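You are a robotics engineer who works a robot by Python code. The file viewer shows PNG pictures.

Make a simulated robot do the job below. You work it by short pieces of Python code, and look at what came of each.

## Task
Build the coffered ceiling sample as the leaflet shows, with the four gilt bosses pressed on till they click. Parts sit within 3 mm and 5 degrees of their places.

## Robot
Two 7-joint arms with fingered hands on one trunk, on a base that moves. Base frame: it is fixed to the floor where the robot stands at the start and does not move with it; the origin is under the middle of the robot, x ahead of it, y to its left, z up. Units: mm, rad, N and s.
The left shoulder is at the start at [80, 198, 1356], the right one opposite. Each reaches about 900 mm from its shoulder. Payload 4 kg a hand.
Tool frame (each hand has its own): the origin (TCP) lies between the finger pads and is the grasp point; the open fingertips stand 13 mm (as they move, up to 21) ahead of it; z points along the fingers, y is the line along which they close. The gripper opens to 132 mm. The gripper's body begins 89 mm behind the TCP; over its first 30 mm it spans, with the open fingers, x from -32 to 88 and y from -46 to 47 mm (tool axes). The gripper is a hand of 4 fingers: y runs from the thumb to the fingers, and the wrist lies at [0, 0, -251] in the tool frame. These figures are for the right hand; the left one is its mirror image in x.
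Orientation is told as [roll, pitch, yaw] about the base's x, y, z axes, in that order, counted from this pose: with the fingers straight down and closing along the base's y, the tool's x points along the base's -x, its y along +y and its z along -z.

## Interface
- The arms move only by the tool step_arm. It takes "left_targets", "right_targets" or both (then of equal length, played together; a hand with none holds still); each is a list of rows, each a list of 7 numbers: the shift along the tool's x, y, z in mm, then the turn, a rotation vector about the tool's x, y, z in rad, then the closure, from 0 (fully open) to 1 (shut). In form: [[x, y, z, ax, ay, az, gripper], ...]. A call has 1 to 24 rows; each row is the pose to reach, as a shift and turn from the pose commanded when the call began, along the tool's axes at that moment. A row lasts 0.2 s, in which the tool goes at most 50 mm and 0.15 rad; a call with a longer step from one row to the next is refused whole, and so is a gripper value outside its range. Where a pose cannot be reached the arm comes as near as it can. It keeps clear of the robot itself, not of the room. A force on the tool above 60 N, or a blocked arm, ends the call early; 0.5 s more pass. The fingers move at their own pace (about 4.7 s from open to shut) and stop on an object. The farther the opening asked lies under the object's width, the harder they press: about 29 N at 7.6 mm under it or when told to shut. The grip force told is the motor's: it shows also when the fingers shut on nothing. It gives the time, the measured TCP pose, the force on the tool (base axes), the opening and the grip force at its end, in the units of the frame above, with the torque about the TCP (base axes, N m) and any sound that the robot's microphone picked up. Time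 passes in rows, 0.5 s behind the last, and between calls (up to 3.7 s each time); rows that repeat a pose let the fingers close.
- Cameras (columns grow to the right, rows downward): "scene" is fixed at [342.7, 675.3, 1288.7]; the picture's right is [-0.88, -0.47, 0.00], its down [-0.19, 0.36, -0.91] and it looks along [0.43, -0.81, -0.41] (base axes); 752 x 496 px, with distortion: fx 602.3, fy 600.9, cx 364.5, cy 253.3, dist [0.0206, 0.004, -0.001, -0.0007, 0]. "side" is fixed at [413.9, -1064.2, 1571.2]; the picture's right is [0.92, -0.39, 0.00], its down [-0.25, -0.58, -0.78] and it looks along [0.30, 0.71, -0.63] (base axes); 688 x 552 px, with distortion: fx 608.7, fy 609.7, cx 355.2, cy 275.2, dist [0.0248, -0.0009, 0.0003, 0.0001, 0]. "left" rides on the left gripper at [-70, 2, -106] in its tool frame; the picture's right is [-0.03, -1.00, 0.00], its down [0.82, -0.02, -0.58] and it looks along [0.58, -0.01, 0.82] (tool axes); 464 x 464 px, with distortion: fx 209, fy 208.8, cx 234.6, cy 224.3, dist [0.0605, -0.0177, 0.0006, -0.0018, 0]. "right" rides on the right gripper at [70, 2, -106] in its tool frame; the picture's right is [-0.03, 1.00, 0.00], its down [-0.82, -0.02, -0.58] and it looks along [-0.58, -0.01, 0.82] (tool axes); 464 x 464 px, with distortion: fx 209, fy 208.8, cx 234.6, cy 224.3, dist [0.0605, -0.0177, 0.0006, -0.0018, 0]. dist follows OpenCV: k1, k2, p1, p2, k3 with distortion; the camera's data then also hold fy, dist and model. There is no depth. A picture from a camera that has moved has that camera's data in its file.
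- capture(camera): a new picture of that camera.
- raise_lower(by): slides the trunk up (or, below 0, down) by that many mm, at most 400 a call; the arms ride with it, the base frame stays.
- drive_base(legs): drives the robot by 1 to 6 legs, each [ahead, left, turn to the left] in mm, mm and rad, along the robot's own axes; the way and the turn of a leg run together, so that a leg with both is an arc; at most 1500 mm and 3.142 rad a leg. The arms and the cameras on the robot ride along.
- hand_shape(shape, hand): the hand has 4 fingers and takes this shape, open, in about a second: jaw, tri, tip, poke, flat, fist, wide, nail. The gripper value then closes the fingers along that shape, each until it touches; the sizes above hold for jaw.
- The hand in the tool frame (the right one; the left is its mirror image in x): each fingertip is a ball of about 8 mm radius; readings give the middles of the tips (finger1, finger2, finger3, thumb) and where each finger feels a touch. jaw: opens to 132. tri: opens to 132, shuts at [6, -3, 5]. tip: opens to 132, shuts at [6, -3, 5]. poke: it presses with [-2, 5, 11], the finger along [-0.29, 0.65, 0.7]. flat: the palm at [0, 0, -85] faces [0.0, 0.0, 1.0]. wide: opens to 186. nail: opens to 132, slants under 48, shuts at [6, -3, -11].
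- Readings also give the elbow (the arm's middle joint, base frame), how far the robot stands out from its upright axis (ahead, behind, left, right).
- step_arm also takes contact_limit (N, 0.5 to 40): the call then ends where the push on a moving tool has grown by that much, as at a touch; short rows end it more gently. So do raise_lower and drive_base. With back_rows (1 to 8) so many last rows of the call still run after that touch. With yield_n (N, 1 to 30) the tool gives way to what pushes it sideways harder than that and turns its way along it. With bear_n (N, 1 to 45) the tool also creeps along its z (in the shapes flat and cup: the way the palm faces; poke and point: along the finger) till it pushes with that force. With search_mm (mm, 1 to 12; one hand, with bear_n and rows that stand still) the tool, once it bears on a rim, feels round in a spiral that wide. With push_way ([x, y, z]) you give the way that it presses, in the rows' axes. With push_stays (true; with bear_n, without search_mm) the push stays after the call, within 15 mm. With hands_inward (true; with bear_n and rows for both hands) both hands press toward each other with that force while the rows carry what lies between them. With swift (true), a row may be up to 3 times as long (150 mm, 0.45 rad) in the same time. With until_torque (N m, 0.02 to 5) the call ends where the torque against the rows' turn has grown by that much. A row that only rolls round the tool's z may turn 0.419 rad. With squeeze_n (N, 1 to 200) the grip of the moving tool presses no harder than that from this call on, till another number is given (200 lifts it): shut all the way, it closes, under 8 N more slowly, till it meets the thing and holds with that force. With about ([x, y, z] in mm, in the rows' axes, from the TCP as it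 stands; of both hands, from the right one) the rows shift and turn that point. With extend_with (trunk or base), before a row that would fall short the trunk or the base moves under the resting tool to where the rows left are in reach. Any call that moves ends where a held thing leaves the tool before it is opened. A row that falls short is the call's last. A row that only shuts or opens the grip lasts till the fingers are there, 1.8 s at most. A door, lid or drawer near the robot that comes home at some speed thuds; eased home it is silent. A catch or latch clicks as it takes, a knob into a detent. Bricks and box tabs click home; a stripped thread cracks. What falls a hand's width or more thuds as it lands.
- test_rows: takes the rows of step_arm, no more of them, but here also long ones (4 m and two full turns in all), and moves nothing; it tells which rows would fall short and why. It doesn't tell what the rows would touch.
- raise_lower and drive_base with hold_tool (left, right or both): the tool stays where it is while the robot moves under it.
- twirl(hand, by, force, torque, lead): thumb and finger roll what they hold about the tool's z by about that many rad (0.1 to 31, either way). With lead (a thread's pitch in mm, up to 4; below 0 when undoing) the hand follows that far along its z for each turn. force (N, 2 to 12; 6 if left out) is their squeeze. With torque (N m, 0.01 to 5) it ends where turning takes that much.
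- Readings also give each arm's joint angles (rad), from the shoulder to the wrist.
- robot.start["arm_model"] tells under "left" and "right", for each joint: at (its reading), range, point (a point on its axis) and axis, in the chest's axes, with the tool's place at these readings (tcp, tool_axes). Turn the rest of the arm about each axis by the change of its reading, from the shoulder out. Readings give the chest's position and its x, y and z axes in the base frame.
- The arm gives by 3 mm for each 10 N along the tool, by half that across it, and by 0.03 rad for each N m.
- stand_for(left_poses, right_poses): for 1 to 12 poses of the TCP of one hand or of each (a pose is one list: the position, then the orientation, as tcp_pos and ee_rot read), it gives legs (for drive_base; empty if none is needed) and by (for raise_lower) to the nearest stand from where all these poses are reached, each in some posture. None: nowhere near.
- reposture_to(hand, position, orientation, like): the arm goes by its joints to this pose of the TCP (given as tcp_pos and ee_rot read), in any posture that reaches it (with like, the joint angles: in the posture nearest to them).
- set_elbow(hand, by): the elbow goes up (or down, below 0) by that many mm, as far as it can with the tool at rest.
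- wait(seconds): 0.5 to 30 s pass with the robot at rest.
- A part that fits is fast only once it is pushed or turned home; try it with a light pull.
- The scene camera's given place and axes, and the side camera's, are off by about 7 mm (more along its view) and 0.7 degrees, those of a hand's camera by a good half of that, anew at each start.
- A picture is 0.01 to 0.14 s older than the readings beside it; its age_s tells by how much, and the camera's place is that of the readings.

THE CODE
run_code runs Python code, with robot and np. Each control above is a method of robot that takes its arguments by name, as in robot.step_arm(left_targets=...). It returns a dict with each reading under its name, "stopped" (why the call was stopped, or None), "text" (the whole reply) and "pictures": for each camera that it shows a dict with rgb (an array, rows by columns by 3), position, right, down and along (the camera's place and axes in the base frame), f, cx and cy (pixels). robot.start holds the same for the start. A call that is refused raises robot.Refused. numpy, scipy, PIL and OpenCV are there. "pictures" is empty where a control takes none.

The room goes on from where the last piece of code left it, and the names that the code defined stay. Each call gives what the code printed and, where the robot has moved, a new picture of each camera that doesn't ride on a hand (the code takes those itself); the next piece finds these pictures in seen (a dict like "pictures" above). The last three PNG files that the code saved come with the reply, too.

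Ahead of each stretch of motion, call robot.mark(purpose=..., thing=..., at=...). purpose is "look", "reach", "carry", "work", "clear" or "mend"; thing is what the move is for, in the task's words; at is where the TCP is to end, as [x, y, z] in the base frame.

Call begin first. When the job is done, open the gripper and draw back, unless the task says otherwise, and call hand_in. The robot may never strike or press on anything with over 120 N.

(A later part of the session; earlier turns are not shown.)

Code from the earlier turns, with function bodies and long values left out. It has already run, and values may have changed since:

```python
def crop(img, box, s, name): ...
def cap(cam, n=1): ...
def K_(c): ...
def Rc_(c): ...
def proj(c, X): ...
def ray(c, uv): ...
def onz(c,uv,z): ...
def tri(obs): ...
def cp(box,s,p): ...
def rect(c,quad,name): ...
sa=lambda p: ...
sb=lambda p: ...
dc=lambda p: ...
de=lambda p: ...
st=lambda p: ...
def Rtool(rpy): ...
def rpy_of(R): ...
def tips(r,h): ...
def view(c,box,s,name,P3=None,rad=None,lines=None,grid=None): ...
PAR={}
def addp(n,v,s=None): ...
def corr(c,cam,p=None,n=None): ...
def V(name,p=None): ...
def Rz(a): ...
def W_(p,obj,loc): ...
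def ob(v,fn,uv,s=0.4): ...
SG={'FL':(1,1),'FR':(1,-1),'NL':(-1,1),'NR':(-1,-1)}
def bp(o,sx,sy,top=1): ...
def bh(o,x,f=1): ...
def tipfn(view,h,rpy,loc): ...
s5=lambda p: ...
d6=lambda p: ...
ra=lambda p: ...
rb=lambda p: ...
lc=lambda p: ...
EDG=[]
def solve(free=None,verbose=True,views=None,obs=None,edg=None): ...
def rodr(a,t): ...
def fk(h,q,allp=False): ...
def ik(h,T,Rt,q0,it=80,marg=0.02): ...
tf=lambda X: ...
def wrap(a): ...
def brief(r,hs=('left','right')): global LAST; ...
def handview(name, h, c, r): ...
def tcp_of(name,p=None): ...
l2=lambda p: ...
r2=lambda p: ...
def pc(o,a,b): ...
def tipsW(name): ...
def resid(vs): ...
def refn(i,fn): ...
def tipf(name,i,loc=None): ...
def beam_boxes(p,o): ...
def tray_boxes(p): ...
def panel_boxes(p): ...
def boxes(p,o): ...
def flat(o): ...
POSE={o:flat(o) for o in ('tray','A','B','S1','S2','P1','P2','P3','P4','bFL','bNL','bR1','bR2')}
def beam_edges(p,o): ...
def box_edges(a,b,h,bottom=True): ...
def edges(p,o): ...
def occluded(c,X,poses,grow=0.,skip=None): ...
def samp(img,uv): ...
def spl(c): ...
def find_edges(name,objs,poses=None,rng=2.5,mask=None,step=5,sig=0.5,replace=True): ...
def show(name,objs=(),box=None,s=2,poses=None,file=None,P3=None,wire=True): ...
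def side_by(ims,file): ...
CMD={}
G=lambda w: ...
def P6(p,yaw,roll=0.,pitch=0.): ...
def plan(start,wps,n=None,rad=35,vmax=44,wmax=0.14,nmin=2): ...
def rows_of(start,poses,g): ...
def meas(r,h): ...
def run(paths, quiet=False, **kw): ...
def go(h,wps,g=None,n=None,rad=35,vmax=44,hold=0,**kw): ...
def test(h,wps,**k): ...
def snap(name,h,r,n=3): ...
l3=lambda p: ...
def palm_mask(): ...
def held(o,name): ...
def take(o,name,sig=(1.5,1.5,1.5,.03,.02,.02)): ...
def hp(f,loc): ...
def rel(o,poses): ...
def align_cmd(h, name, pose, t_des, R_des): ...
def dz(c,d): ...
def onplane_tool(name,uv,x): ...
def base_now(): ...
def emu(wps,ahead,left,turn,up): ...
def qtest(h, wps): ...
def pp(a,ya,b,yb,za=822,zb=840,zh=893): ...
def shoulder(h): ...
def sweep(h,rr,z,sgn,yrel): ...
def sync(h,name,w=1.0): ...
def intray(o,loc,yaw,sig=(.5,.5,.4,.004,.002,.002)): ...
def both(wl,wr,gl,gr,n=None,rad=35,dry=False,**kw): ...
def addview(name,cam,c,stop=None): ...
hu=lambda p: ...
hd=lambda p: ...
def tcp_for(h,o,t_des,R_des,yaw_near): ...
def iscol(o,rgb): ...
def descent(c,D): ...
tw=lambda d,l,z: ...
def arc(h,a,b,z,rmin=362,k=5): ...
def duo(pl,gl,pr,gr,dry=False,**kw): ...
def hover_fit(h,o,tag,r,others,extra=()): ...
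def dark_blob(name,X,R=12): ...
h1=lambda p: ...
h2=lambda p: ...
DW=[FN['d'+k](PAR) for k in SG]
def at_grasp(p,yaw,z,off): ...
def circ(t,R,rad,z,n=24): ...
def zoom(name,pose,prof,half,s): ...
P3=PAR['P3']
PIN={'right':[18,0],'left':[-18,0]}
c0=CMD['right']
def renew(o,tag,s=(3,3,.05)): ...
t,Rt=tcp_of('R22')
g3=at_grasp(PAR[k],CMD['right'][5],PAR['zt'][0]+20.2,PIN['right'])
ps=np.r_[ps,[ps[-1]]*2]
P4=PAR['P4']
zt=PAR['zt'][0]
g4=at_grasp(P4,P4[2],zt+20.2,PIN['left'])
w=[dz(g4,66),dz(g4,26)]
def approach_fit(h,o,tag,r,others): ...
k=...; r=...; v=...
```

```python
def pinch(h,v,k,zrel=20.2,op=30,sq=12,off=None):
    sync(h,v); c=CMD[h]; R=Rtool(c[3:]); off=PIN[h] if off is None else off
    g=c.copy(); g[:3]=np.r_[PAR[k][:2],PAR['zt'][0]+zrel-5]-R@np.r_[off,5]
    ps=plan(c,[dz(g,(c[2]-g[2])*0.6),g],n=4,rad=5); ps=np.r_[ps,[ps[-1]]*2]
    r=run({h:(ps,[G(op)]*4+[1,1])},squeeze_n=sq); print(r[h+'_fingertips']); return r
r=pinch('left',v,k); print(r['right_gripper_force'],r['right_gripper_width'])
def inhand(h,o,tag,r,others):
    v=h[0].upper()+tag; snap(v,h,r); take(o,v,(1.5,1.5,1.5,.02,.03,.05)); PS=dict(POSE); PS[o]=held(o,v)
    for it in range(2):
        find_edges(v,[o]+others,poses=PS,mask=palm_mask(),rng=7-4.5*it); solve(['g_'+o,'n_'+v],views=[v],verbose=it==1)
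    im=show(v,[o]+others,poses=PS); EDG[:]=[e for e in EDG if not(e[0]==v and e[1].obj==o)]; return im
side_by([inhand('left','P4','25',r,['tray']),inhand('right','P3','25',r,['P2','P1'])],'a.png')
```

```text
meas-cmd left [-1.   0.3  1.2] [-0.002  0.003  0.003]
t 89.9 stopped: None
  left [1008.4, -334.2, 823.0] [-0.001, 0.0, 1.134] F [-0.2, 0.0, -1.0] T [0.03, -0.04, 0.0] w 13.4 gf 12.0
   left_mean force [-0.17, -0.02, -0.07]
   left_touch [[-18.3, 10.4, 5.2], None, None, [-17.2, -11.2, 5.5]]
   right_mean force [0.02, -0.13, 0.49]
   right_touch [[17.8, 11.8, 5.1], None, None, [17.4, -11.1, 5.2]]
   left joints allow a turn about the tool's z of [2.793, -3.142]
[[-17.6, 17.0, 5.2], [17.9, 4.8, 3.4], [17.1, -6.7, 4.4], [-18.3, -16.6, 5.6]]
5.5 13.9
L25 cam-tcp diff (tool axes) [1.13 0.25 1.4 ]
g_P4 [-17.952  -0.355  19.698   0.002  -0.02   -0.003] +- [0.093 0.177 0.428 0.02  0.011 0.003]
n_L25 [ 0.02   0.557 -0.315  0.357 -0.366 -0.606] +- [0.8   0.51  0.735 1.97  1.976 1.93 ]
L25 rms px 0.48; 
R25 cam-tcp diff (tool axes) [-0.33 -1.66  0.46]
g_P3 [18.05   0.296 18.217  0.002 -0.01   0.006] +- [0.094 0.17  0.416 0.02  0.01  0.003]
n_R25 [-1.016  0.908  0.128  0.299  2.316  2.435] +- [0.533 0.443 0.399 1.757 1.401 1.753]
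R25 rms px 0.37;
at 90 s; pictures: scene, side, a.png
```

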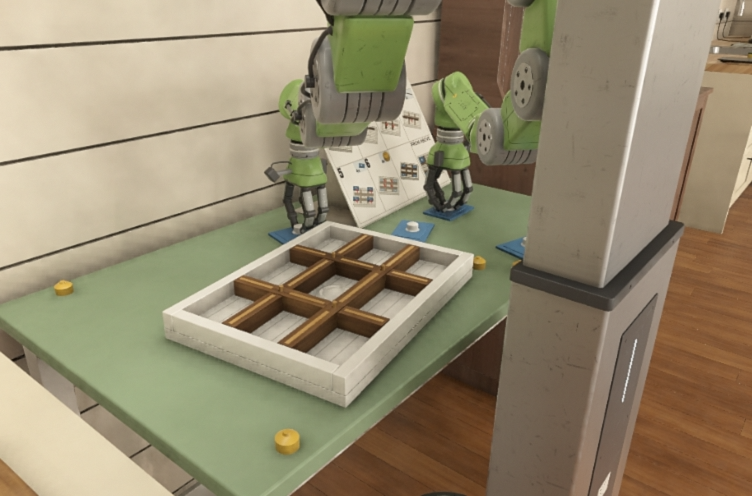

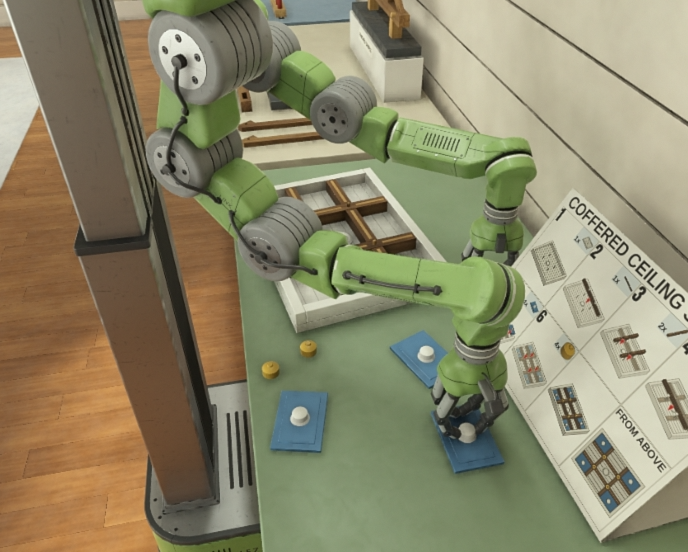

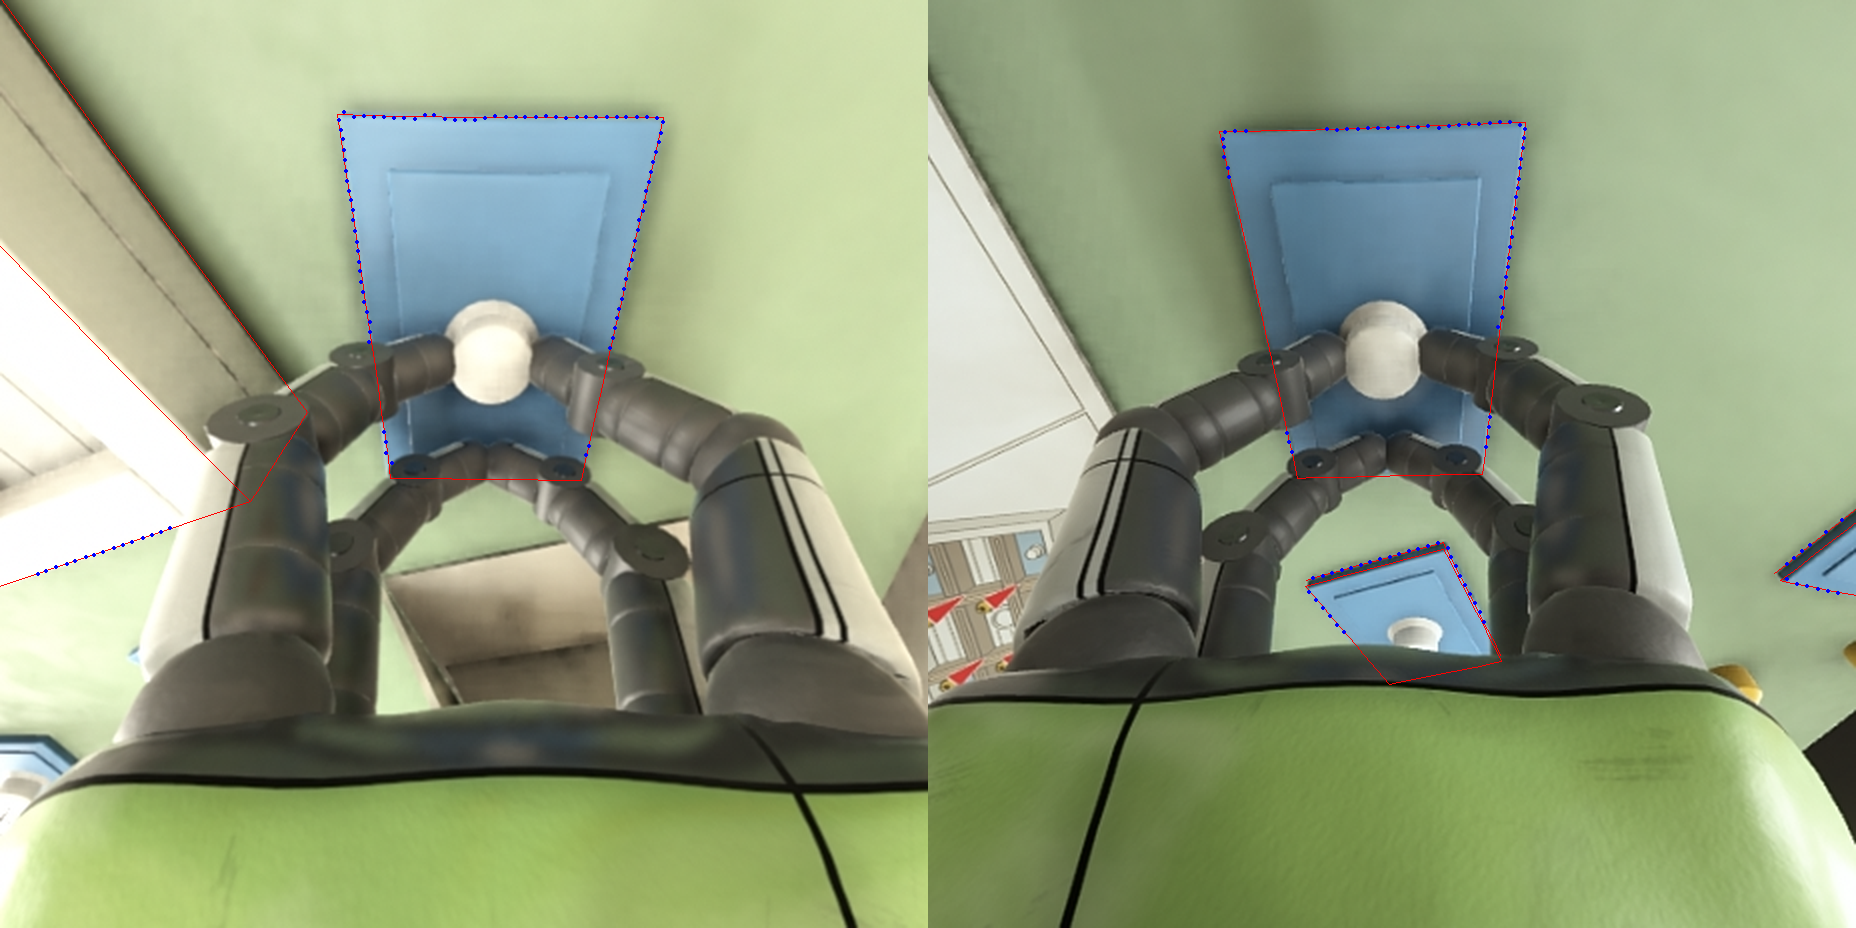

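```python
yT=PAR['tray'][2]
COF={k:np.array([a*100.2,b*142.8]) for k,(a,b) in SG.items()}
def panel_goal(h,o,k,z=54):
    q=PAR['g_'+o]; keep=q.copy(); q[3:5]=0
    g=tcp_for(h,o,W_(PAR,'tray',[*COF[k],z]),Rz(yT+np.pi/2),1.5); q[:]=keep; g[3:5]=0; return g
gl=panel_goal('left','P4','FL'); gr=panel_goal('right','P3','FR'); print(gl,gr)
sync('left','L25',.6); sync('right','R25',.8)
l0=CMD['left']; r0=CMD['right']
wl=[dz(l0,76),dz(gl,20),gl]; wr=[dz(r0,74)]+arc('right',r0,gr,896,rmin=352)+[dz(gr,20),gr]
pr=plan(r0,wr,rad=22,vmax=36); pl=plan(l0,wl,rad=[22,20],vmax=38); print(len(pl),len(pr))
robot.mark(purpose='carry',thing='blue panels',at=[float(gl[0]),float(gl[1]),842])
r=duo(pl,1,pr,1)
def hover2(items,tag,r):
    addview('S'+tag,'scene',cap('scene',5)); addview('D'+tag,'side',cap('side',5)); PS=dict(POSE); vs=['S'+tag,'D'+tag]; free=[]
    for h,o in items:
        v=h[0].upper()+tag; snap(v,h,r,5); PS[o]=held(o,v); vs.append(v); free+=['g_'+o,'n_'+v]
    os_=[o for h,o in items]
    for it in range(3):
        for x in vs:
            hand=x[0] in 'LR'
            if hand or it>0: find_edges(x,os_+(['tray','A','B','S1','S2'] if hand else []),poses=PS,mask=palm_mask() if hand else None,rng=(7,4,2.5)[it] if hand else 2.5,step=5 if hand else 3)
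        solve(free,views=vs,verbose=it==2)
    for o in os_: print(o,rel(o,PS))
    return PS,vs,free
if r:
    PS26,vs,free=hover2([('left','P4'),('right','P3')],'26',r)
    GRID=['tray','A','B','S1','S2']
    side_by([show('L26',GRID+['P4'],poses=PS26,P3=DW),show('R26',GRID+['P3'],poses=PS26,P3=DW)],'a.png')
    side_by([show('S26',['P4','P3'],(160,200,400,350),s=4,poses=PS26),show('D26',['P4','P3'],(300,150,470,310),s=5,poses=PS26)],'b.png')
```

```text
[900.567  29.109 875.363   0.      0.      1.528] [ 891.918 -220.378  873.918    0.       0.       1.534]
14 16
16 every row is in reach
left 
  meas-cmd left [0.8 1.4 0.8] [-0.003  0.003 -0.001]
  meas-cmd right [-1.4 -1.1 -0.1] [-0.004  0.004 -0.002]
t 94.3 stopped: None
  left [901.4, 30.5, 876.2] [-0.003, 0.003, 1.527] F [-0.3, -0.5, -0.6] T [-0.01, -0.03, 0.01] w 12.7 gf 11.8
  right [890.5, -221.5, 873.8] [-0.004, 0.004, 1.532] F [0.1, 0.0, -1.0] T [-0.01, -0.01, 0.02] w 12.3 gf 5.8
   left_touch [[-17.8, 11.0, 5.5], None, None, [-18.0, -11.5, 4.3]]
   right_touch [[18.4, 13.3, 5.7], None, None, [18.0, -10.7, 5.1]]
   left joints allow a turn about the tool's z of [2.443, -4.014]
   right joints allow a turn about the tool's z of [4.014, -2.443]
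L26 cam-tcp diff (tool axes) [-0.23  0.48  0.68]
R26 cam-tcp diff (tool axes) [ 0.08 -2.53 -1.22]
g_P4 [-18.418  -0.317  19.124  -0.032  -0.007   0.006] +- [0.084 0.166 0.438 0.018 0.009 0.002]
n_L26 [-0.261 -0.902 -0.011 -0.95  -2.862  0.056] +- [0.213 0.167 0.152 0.926 1.016 0.619]
g_P3 [17.997  0.871 19.261 -0.016  0.007  0.006] +- [0.091 0.166 0.396 0.019 0.008 0.002]
n_R26 [-0.053 -0.179 -1.473  3.278 -1.179  0.147] +- [0.216 0.199 0.168 1.098 1.058 0.583]
D26 rms px 0.28; L26 rms px 0.31; R26 rms px 0.44; S26 rms px 0.24; 
P4 (array([100.893, 143.728,  55.056]), array([ 0.027, -0.003,  1.561]))
P3 (array([  99.649, -143.836,   52.258]), array([0.01 , 0.01 , 1.569]))
at 94 s; pictures: scene, side, a.png, b.png
```

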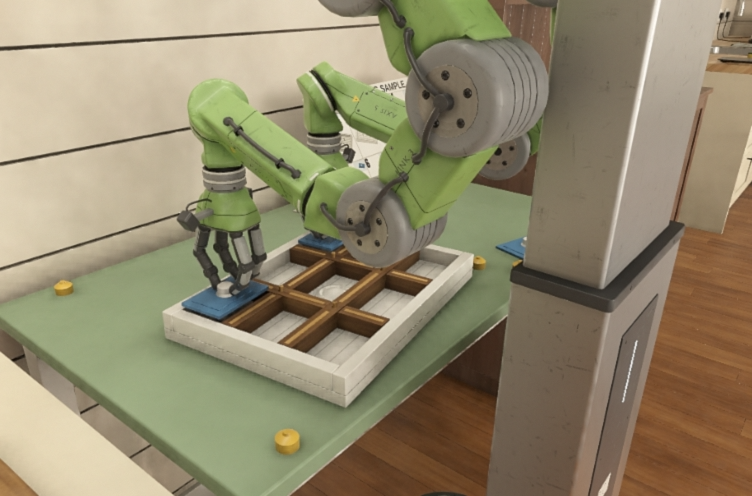

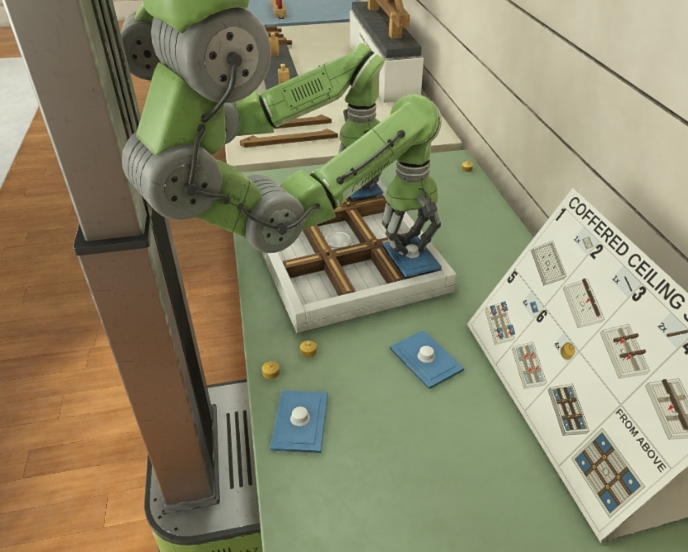

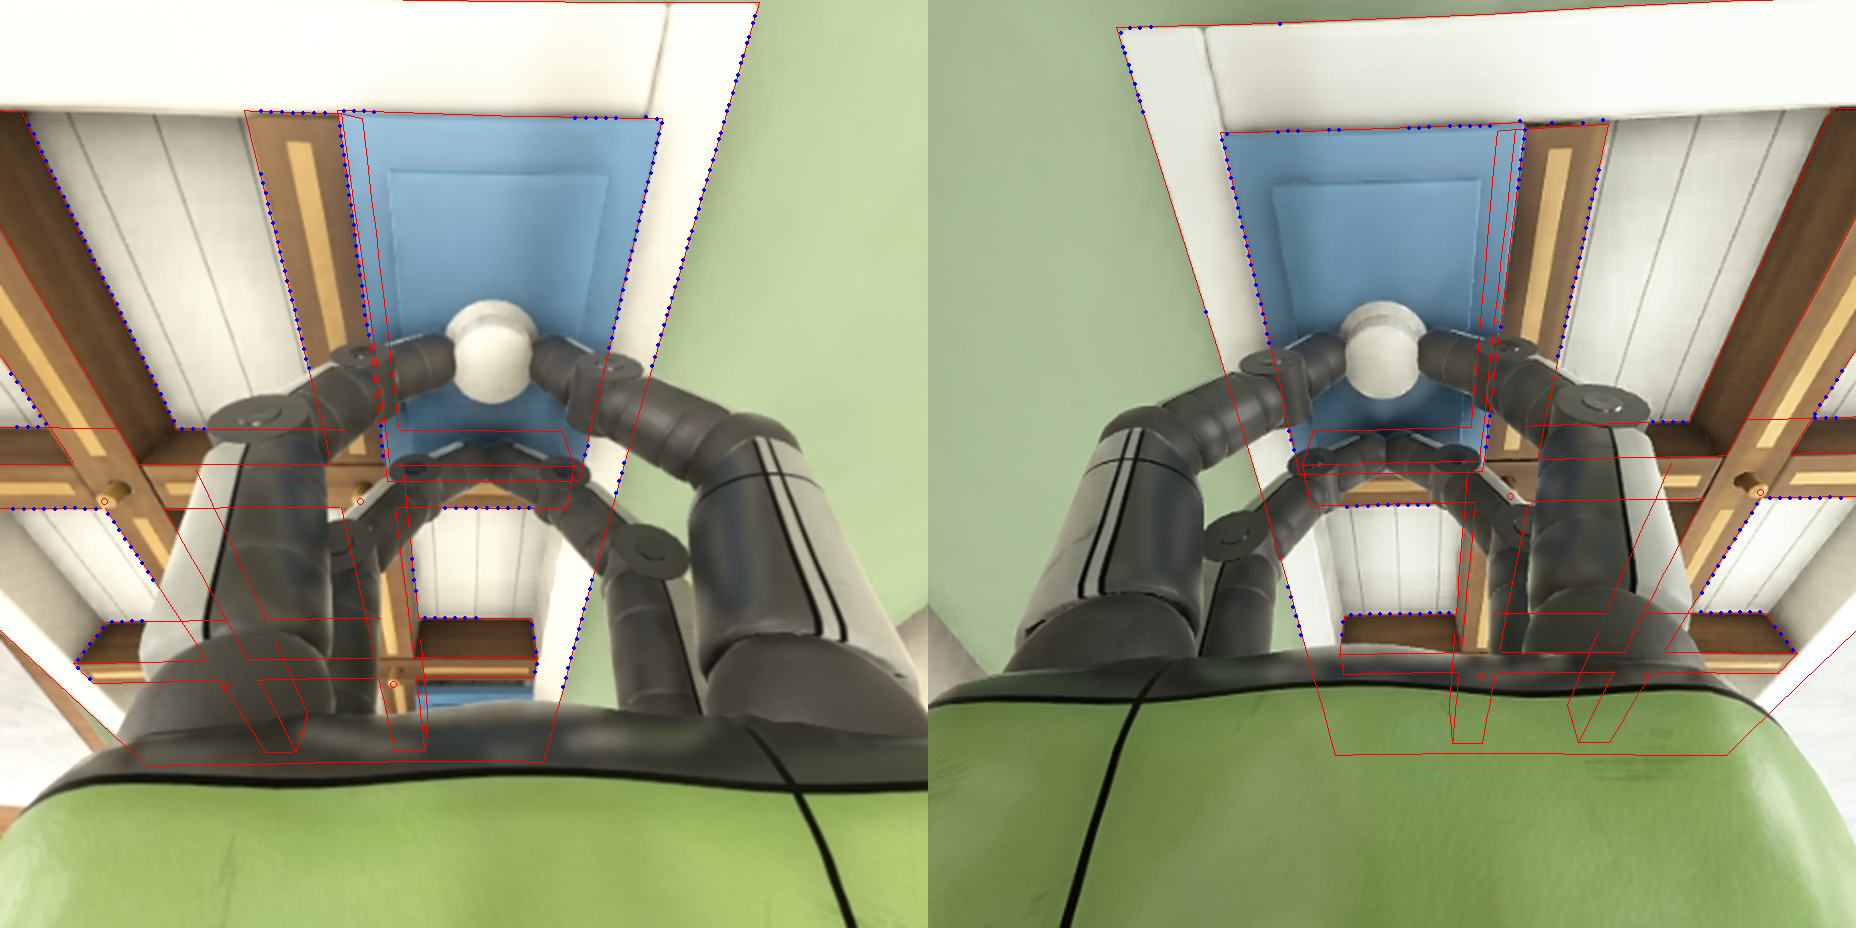

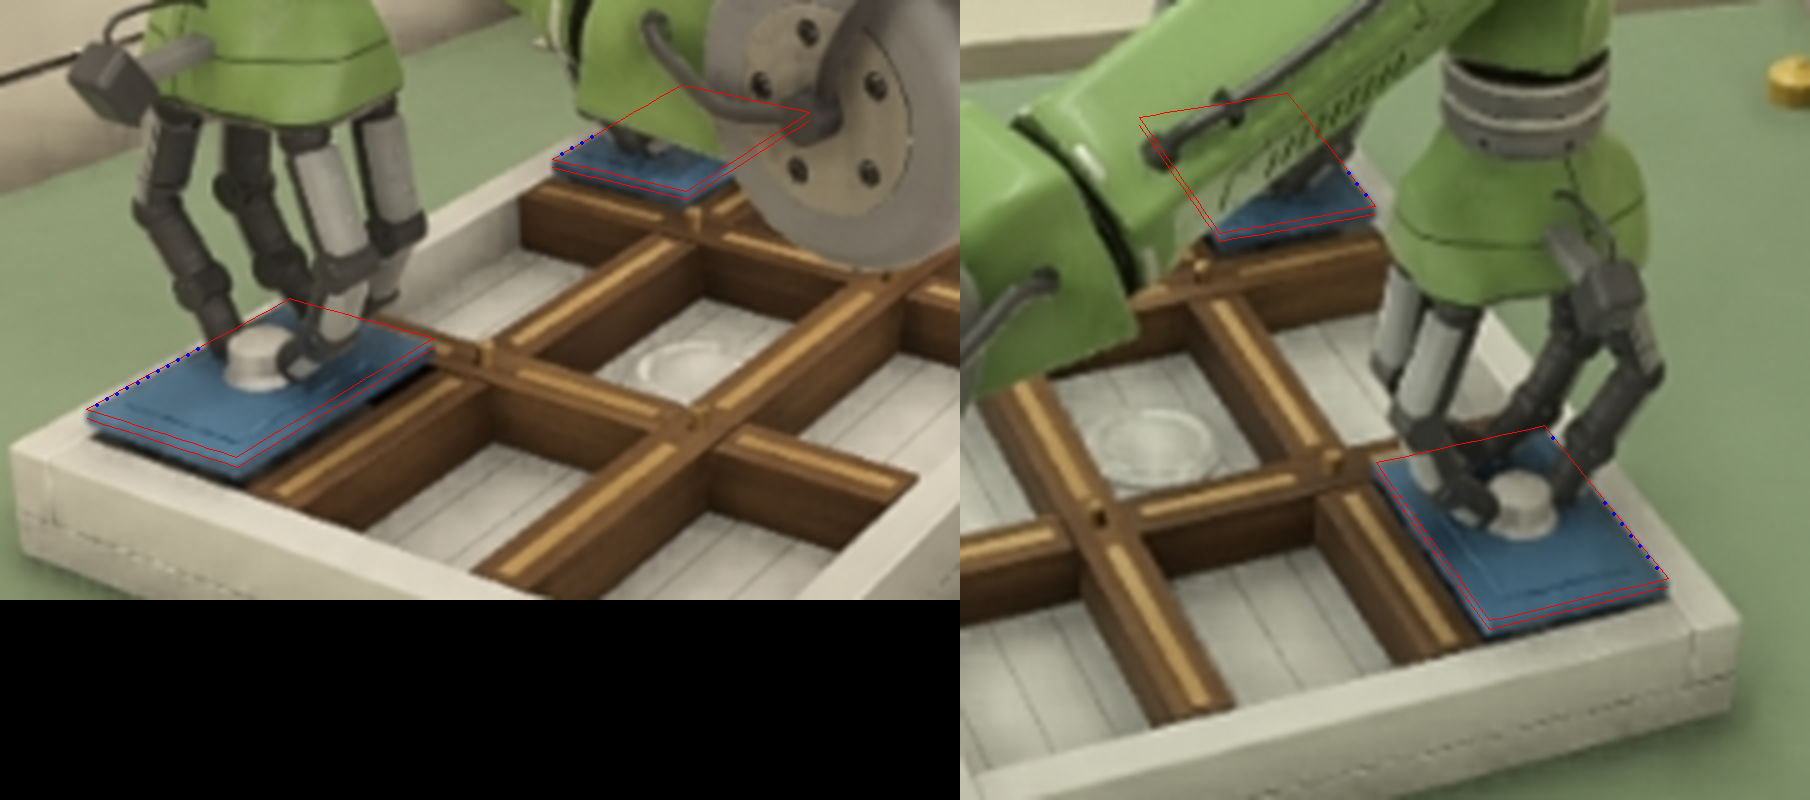

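```python
def flat_corr(h,v,o,PS,xy,yaw=np.pi/2):
    tr,er=rel(o,PS); sync(h,v); t,R=PS[o](PAR)
    return align_cmd(h,v,(t,R),W_(PAR,'tray',[*xy,tr[2]]),(Rz(yaw-er[2]) if yaw is not None else np.eye(3))@R)
cl=flat_corr('left','L26','P4',PS26,COF['FL']+[0,.1]); cr=flat_corr('right','R26','P3',PS26,COF['FR'])
fr_=np.array([.02,.06,.13,.2,.28,.37,.48,.6,.72,.83,.91,.96,1])
ZP=841.8
r=run({'left':([dz(cl,(ZP-cl[2])*f) for f in fr_],1),'right':([dz(cr,(ZP-cr[2])*f) for f in fr_],1)},contact_limit=3.5)
snap('L27','left',r); snap('R27','right',r); PS27=dict(POSE); PS27['P4']=held('P4','L27'); PS27['P3']=held('P3','R27')
side_by([show('L27',['P4'],poses=PS27),show('R27',['P3'],poses=PS27)],'a.png')
```

```text
correction [-0.55  -0.812  0.     0.    -0.     0.009]
correction [0.558 1.017 0.    0.    0.    0.002]
  meas-cmd left [ 0.1 -0.3 27.4] [0.003 0.    0.001]
  meas-cmd right [ 1.1  0.4 23.6] [ 0.001  0.005 -0.002]
t 96.1 stopped: stopped in row 7 (left hand): the force on the tool changed by as much as was asked; the commanded pose now lies on the row's line, as far along as the tool got
  left [900.8, 28.5, 869.2] [-0.003, 0.004, 1.537] F [-0.1, -0.3, -1.9] T [0.0, 0.03, 0.0] w 12.6 gf 12.3
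  right [893.5, -220.0, 865.4] [-0.004, 0.006, 1.532] F [0.5, -0.1, -0.4] T [0.0, -0.01, 0.02] w 12.3 gf 5.4
   left_touch [[-18.0, 10.7, 5.5], None, None, [-18.5, -12.6, 5.3]]
   right_touch [[17.4, 12.7, 4.7], None, None, [17.7, -10.5, 4.4]]
   left joints allow a turn about the tool's z of [2.443, -4.014]
   right joints allow a turn about the tool's z of [4.014, -2.443]
   stopped in row 7 (left hand) the force on the tool changed by as much as was asked; the commanded pose now lies on the row's line, as far along as the tool got
L27 cam-tcp diff (tool axes) [0.8  1.34 1.41]
R27 cam-tcp diff (tool axes) [ 1.66 -0.78 -1.18]
at 96 s; pictures: scene, side, a.png
```

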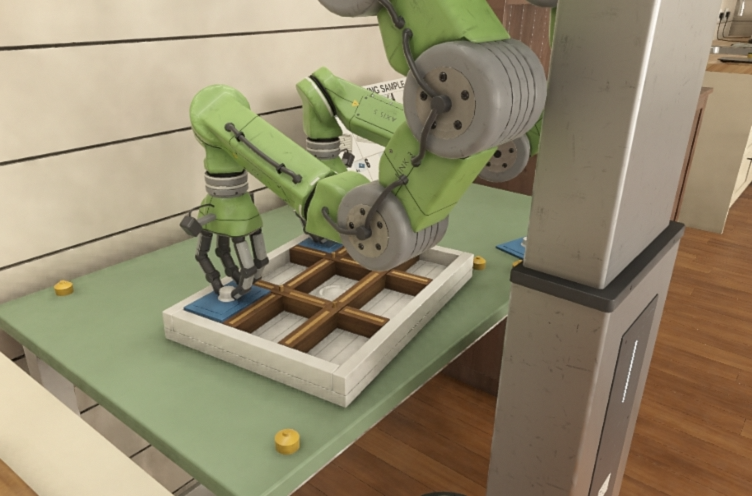

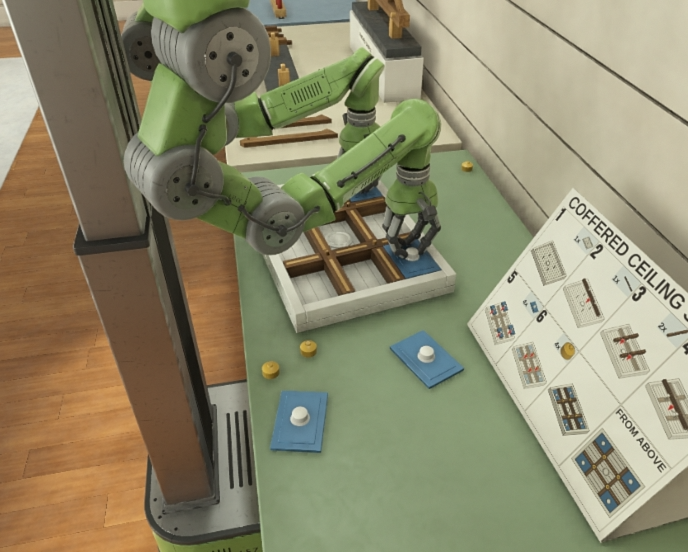

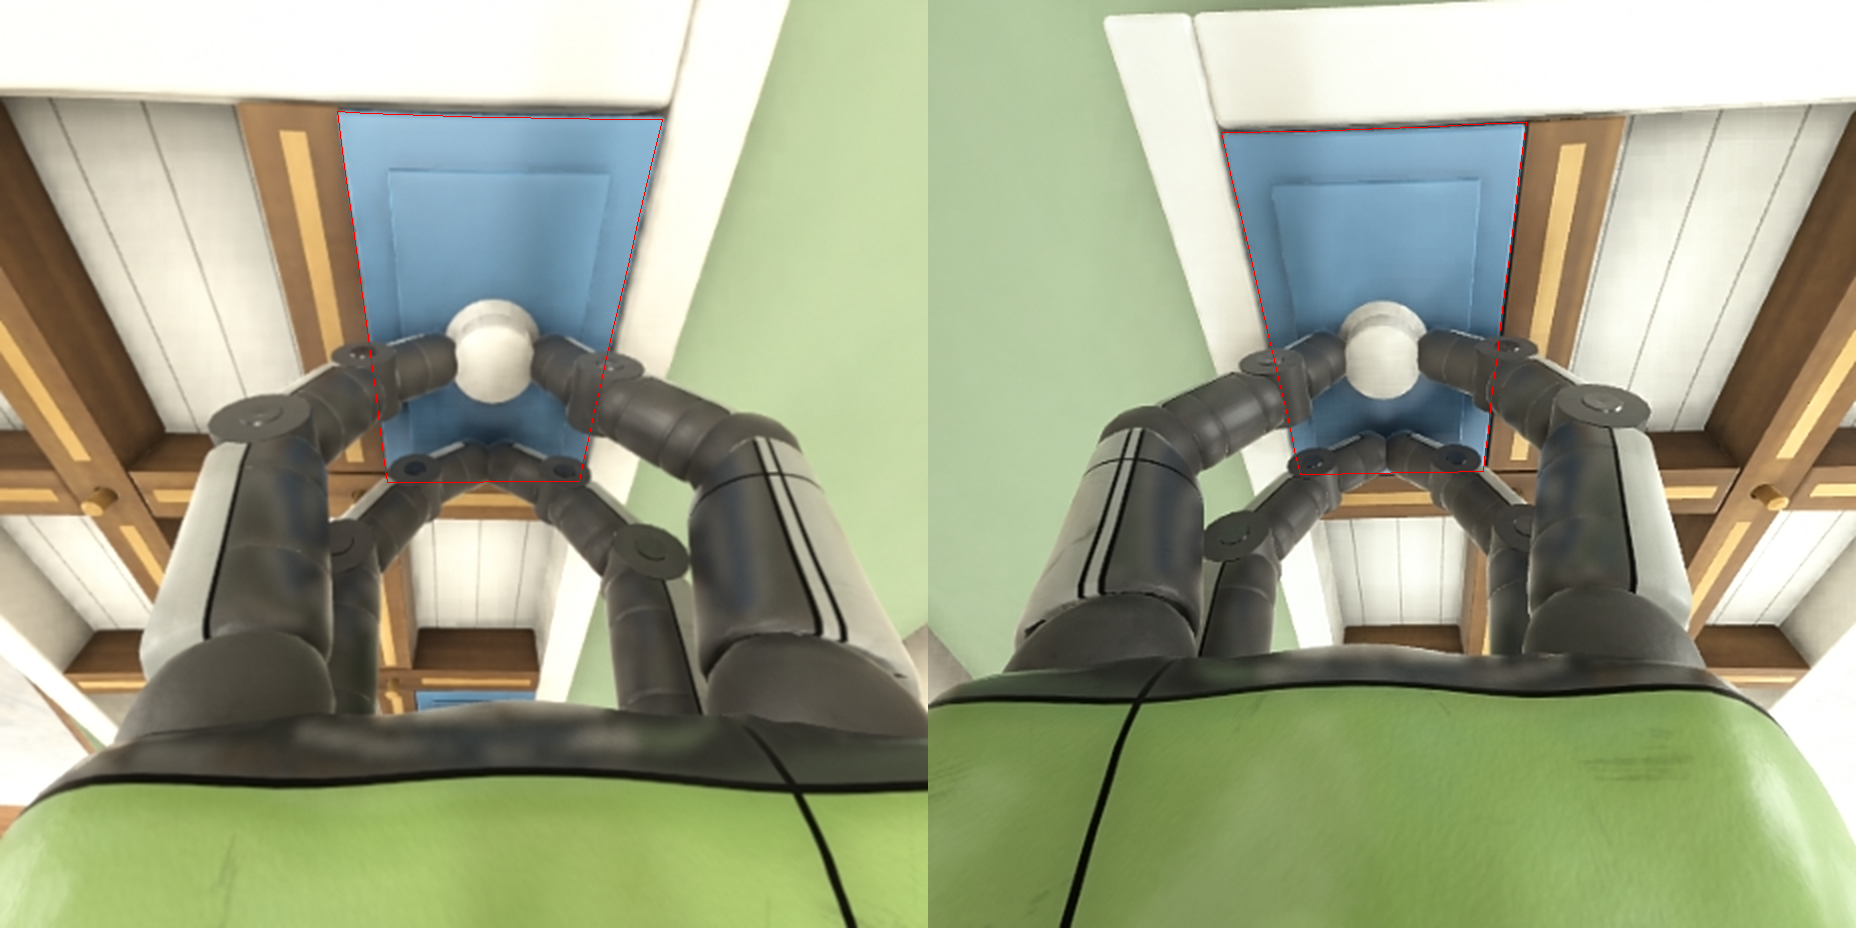

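```python
addview('S27','scene',cap('scene',6))
for it in range(2):
    find_edges('L27',['P4']+GRID,poses=PS27,mask=palm_mask(),rng=5-2.5*it); find_edges('R27',['P3']+GRID,poses=PS27,mask=palm_mask(),rng=5-2.5*it)
    solve(['g_P4','g_P3','n_L27','n_R27'],views=['L27','R27'],verbose=it==1)
print(rel('P4',PS27),rel('P3',PS27))
def totray(X): t,R=POSE['tray'](PAR); return (X-t)@R
print('wall inner edge L',totray(onz(V('L27'),[l2((400,106)),l2((650,108)),l2((100,97))],zt+46.5)))
print('wall inner edge R',totray(onz(V('R27'),[r2((1230,129)),r2((1500,121)),r2((1700,112))],zt+46.5)))
show('L27',[],(140,30,360,270),s=6,file='a.png',wire=False); show('S27',[],(170,260,300,335),s=11,file='b.png',wire=False)
```

```text
g_P4 [-18.892  -0.047  20.369  -0.002  -0.01    0.003] +- [0.109 0.405 1.471 0.02  0.019 0.004]
g_P3 [17.762  0.466 17.57   0.003 -0.002  0.007] +- [0.092 0.172 0.416 0.02  0.011 0.003]
n_L27 [ 0.14  -0.193 -0.79  -1.55   3.21  -1.53 ] +- [0.201 0.158 0.143 0.93  1.021 0.614]
n_R27 [-1.657 -0.09  -1.258  2.923 -2.296 -0.533] +- [0.217 0.174 0.166 1.14  1.195 0.575]
L27 rms px 0.34; R27 rms px 0.47; 
(array([ 99.019, 142.252,  45.673]), array([ 0.003, -0.005,  1.573])) (array([ 100.681, -142.825,   45.767]), array([-0.01 ,  0.003,  1.568]))
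wall inner edge L [[ 75.847 198.018  46.5  ]
 [134.23  198.427  46.5  ]
 [  7.476 197.402  46.5  ]]
wall inner edge R [[ 135.495 -198.336   46.5  ]
 [  69.02  -197.945   46.5  ]
 [  21.329 -197.366   46.5  ]]
at 96 s; pictures: a.png, b.png
```

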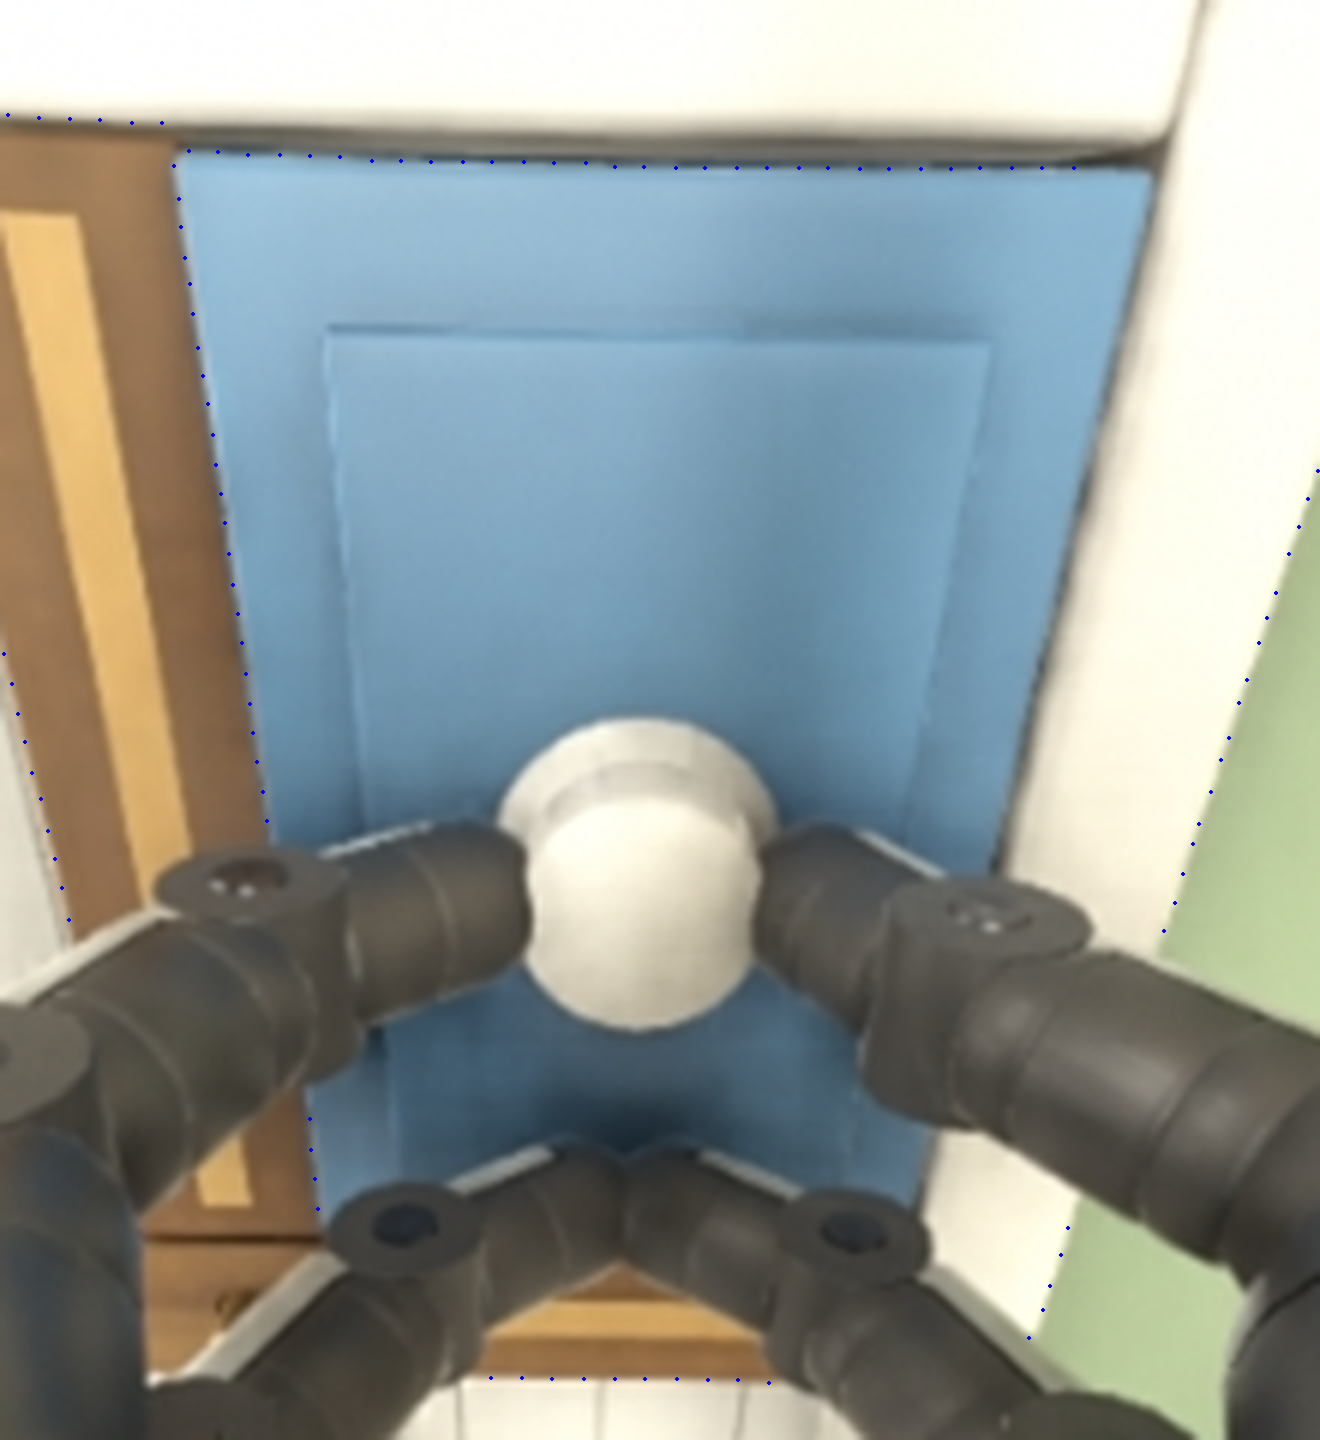

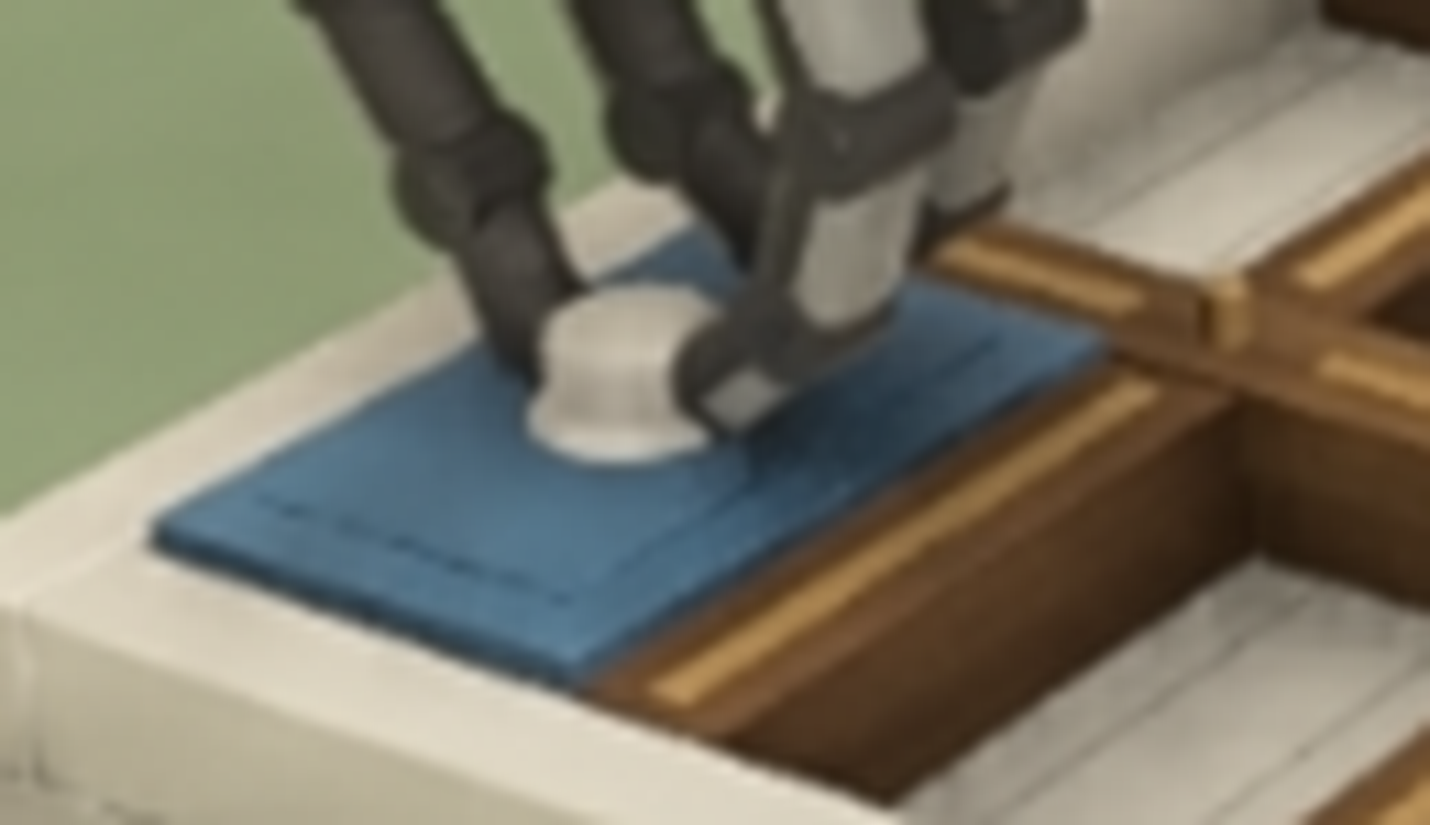

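```python
sync('left','L27'); sync('right','R27')
cl=CMD['left'].copy(); cl[:3]+=Rz(yT)@[1.15,1.0,0]; cr=CMD['right'].copy(); cr[:3]+=Rz(yT)@[-0.4,0,0]
fr_=np.array([-.01,.03,.1,.2,.33,.48,.63,.77,.88,.95,1])
r=run({'left':([dz(cl,(ZP-cl[2])*f) for f in fr_],1),'right':([dz(cr,(ZP-cr[2])*max(f,0.01)) for f in fr_],1)},contact_limit=3.5)
snap('L28','left',r); snap('R28','right',r); PS28=dict(POSE); PS28['P4']=held('P4','L28'); PS28['P3']=held('P3','R28')
side_by([show('L28',['P4'],poses=PS28),show('R28',['P3'],poses=PS28)],'a.png')
```

```text
meas-cmd left [1.3 0.9 3.4] [-0.001 -0.004  0.002]
  meas-cmd right [1.8 0.4 2.7] [0.004 0.003 0.001]
t 98.9 stopped: stopped in row 11 (left hand): the force on the tool changed by as much as was asked; the commanded pose now lies on the row's line, as far along as the tool got
  left [902.3, 29.6, 845.2] [-0.001, 0.002, 1.537] F [0.2, -0.7, -0.1] T [-0.01, 0.03, 0.0] w 12.8 gf 10.5
  right [893.9, -220.2, 844.5] [-0.002, 0.006, 1.532] F [0.8, 0.0, 0.5] T [-0.01, 0.0, 0.04] w 12.7 gf 8.6
   left_touch [[-17.7, 11.1, 5.1], None, None, [-18.5, -11.4, 4.3]]
   right_touch [[18.1, 12.2, 4.3], None, None, [17.4, -11.5, 5.4]]
   left joints allow a turn about the tool's z of [2.443, -4.014]
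   right joints allow a turn about the tool's z of [4.014, -2.618]
   stopped in row 11 (left hand) the force on the tool changed by as much as was asked; the commanded pose now lies on the row's line, as far along as the tool got
L28 cam-tcp diff (tool axes) [-0.32  1.18  0.76]
R28 cam-tcp diff (tool axes) [ 0.98  0.06 -0.38]
at 99 s; pictures: scene, side, a.png
```

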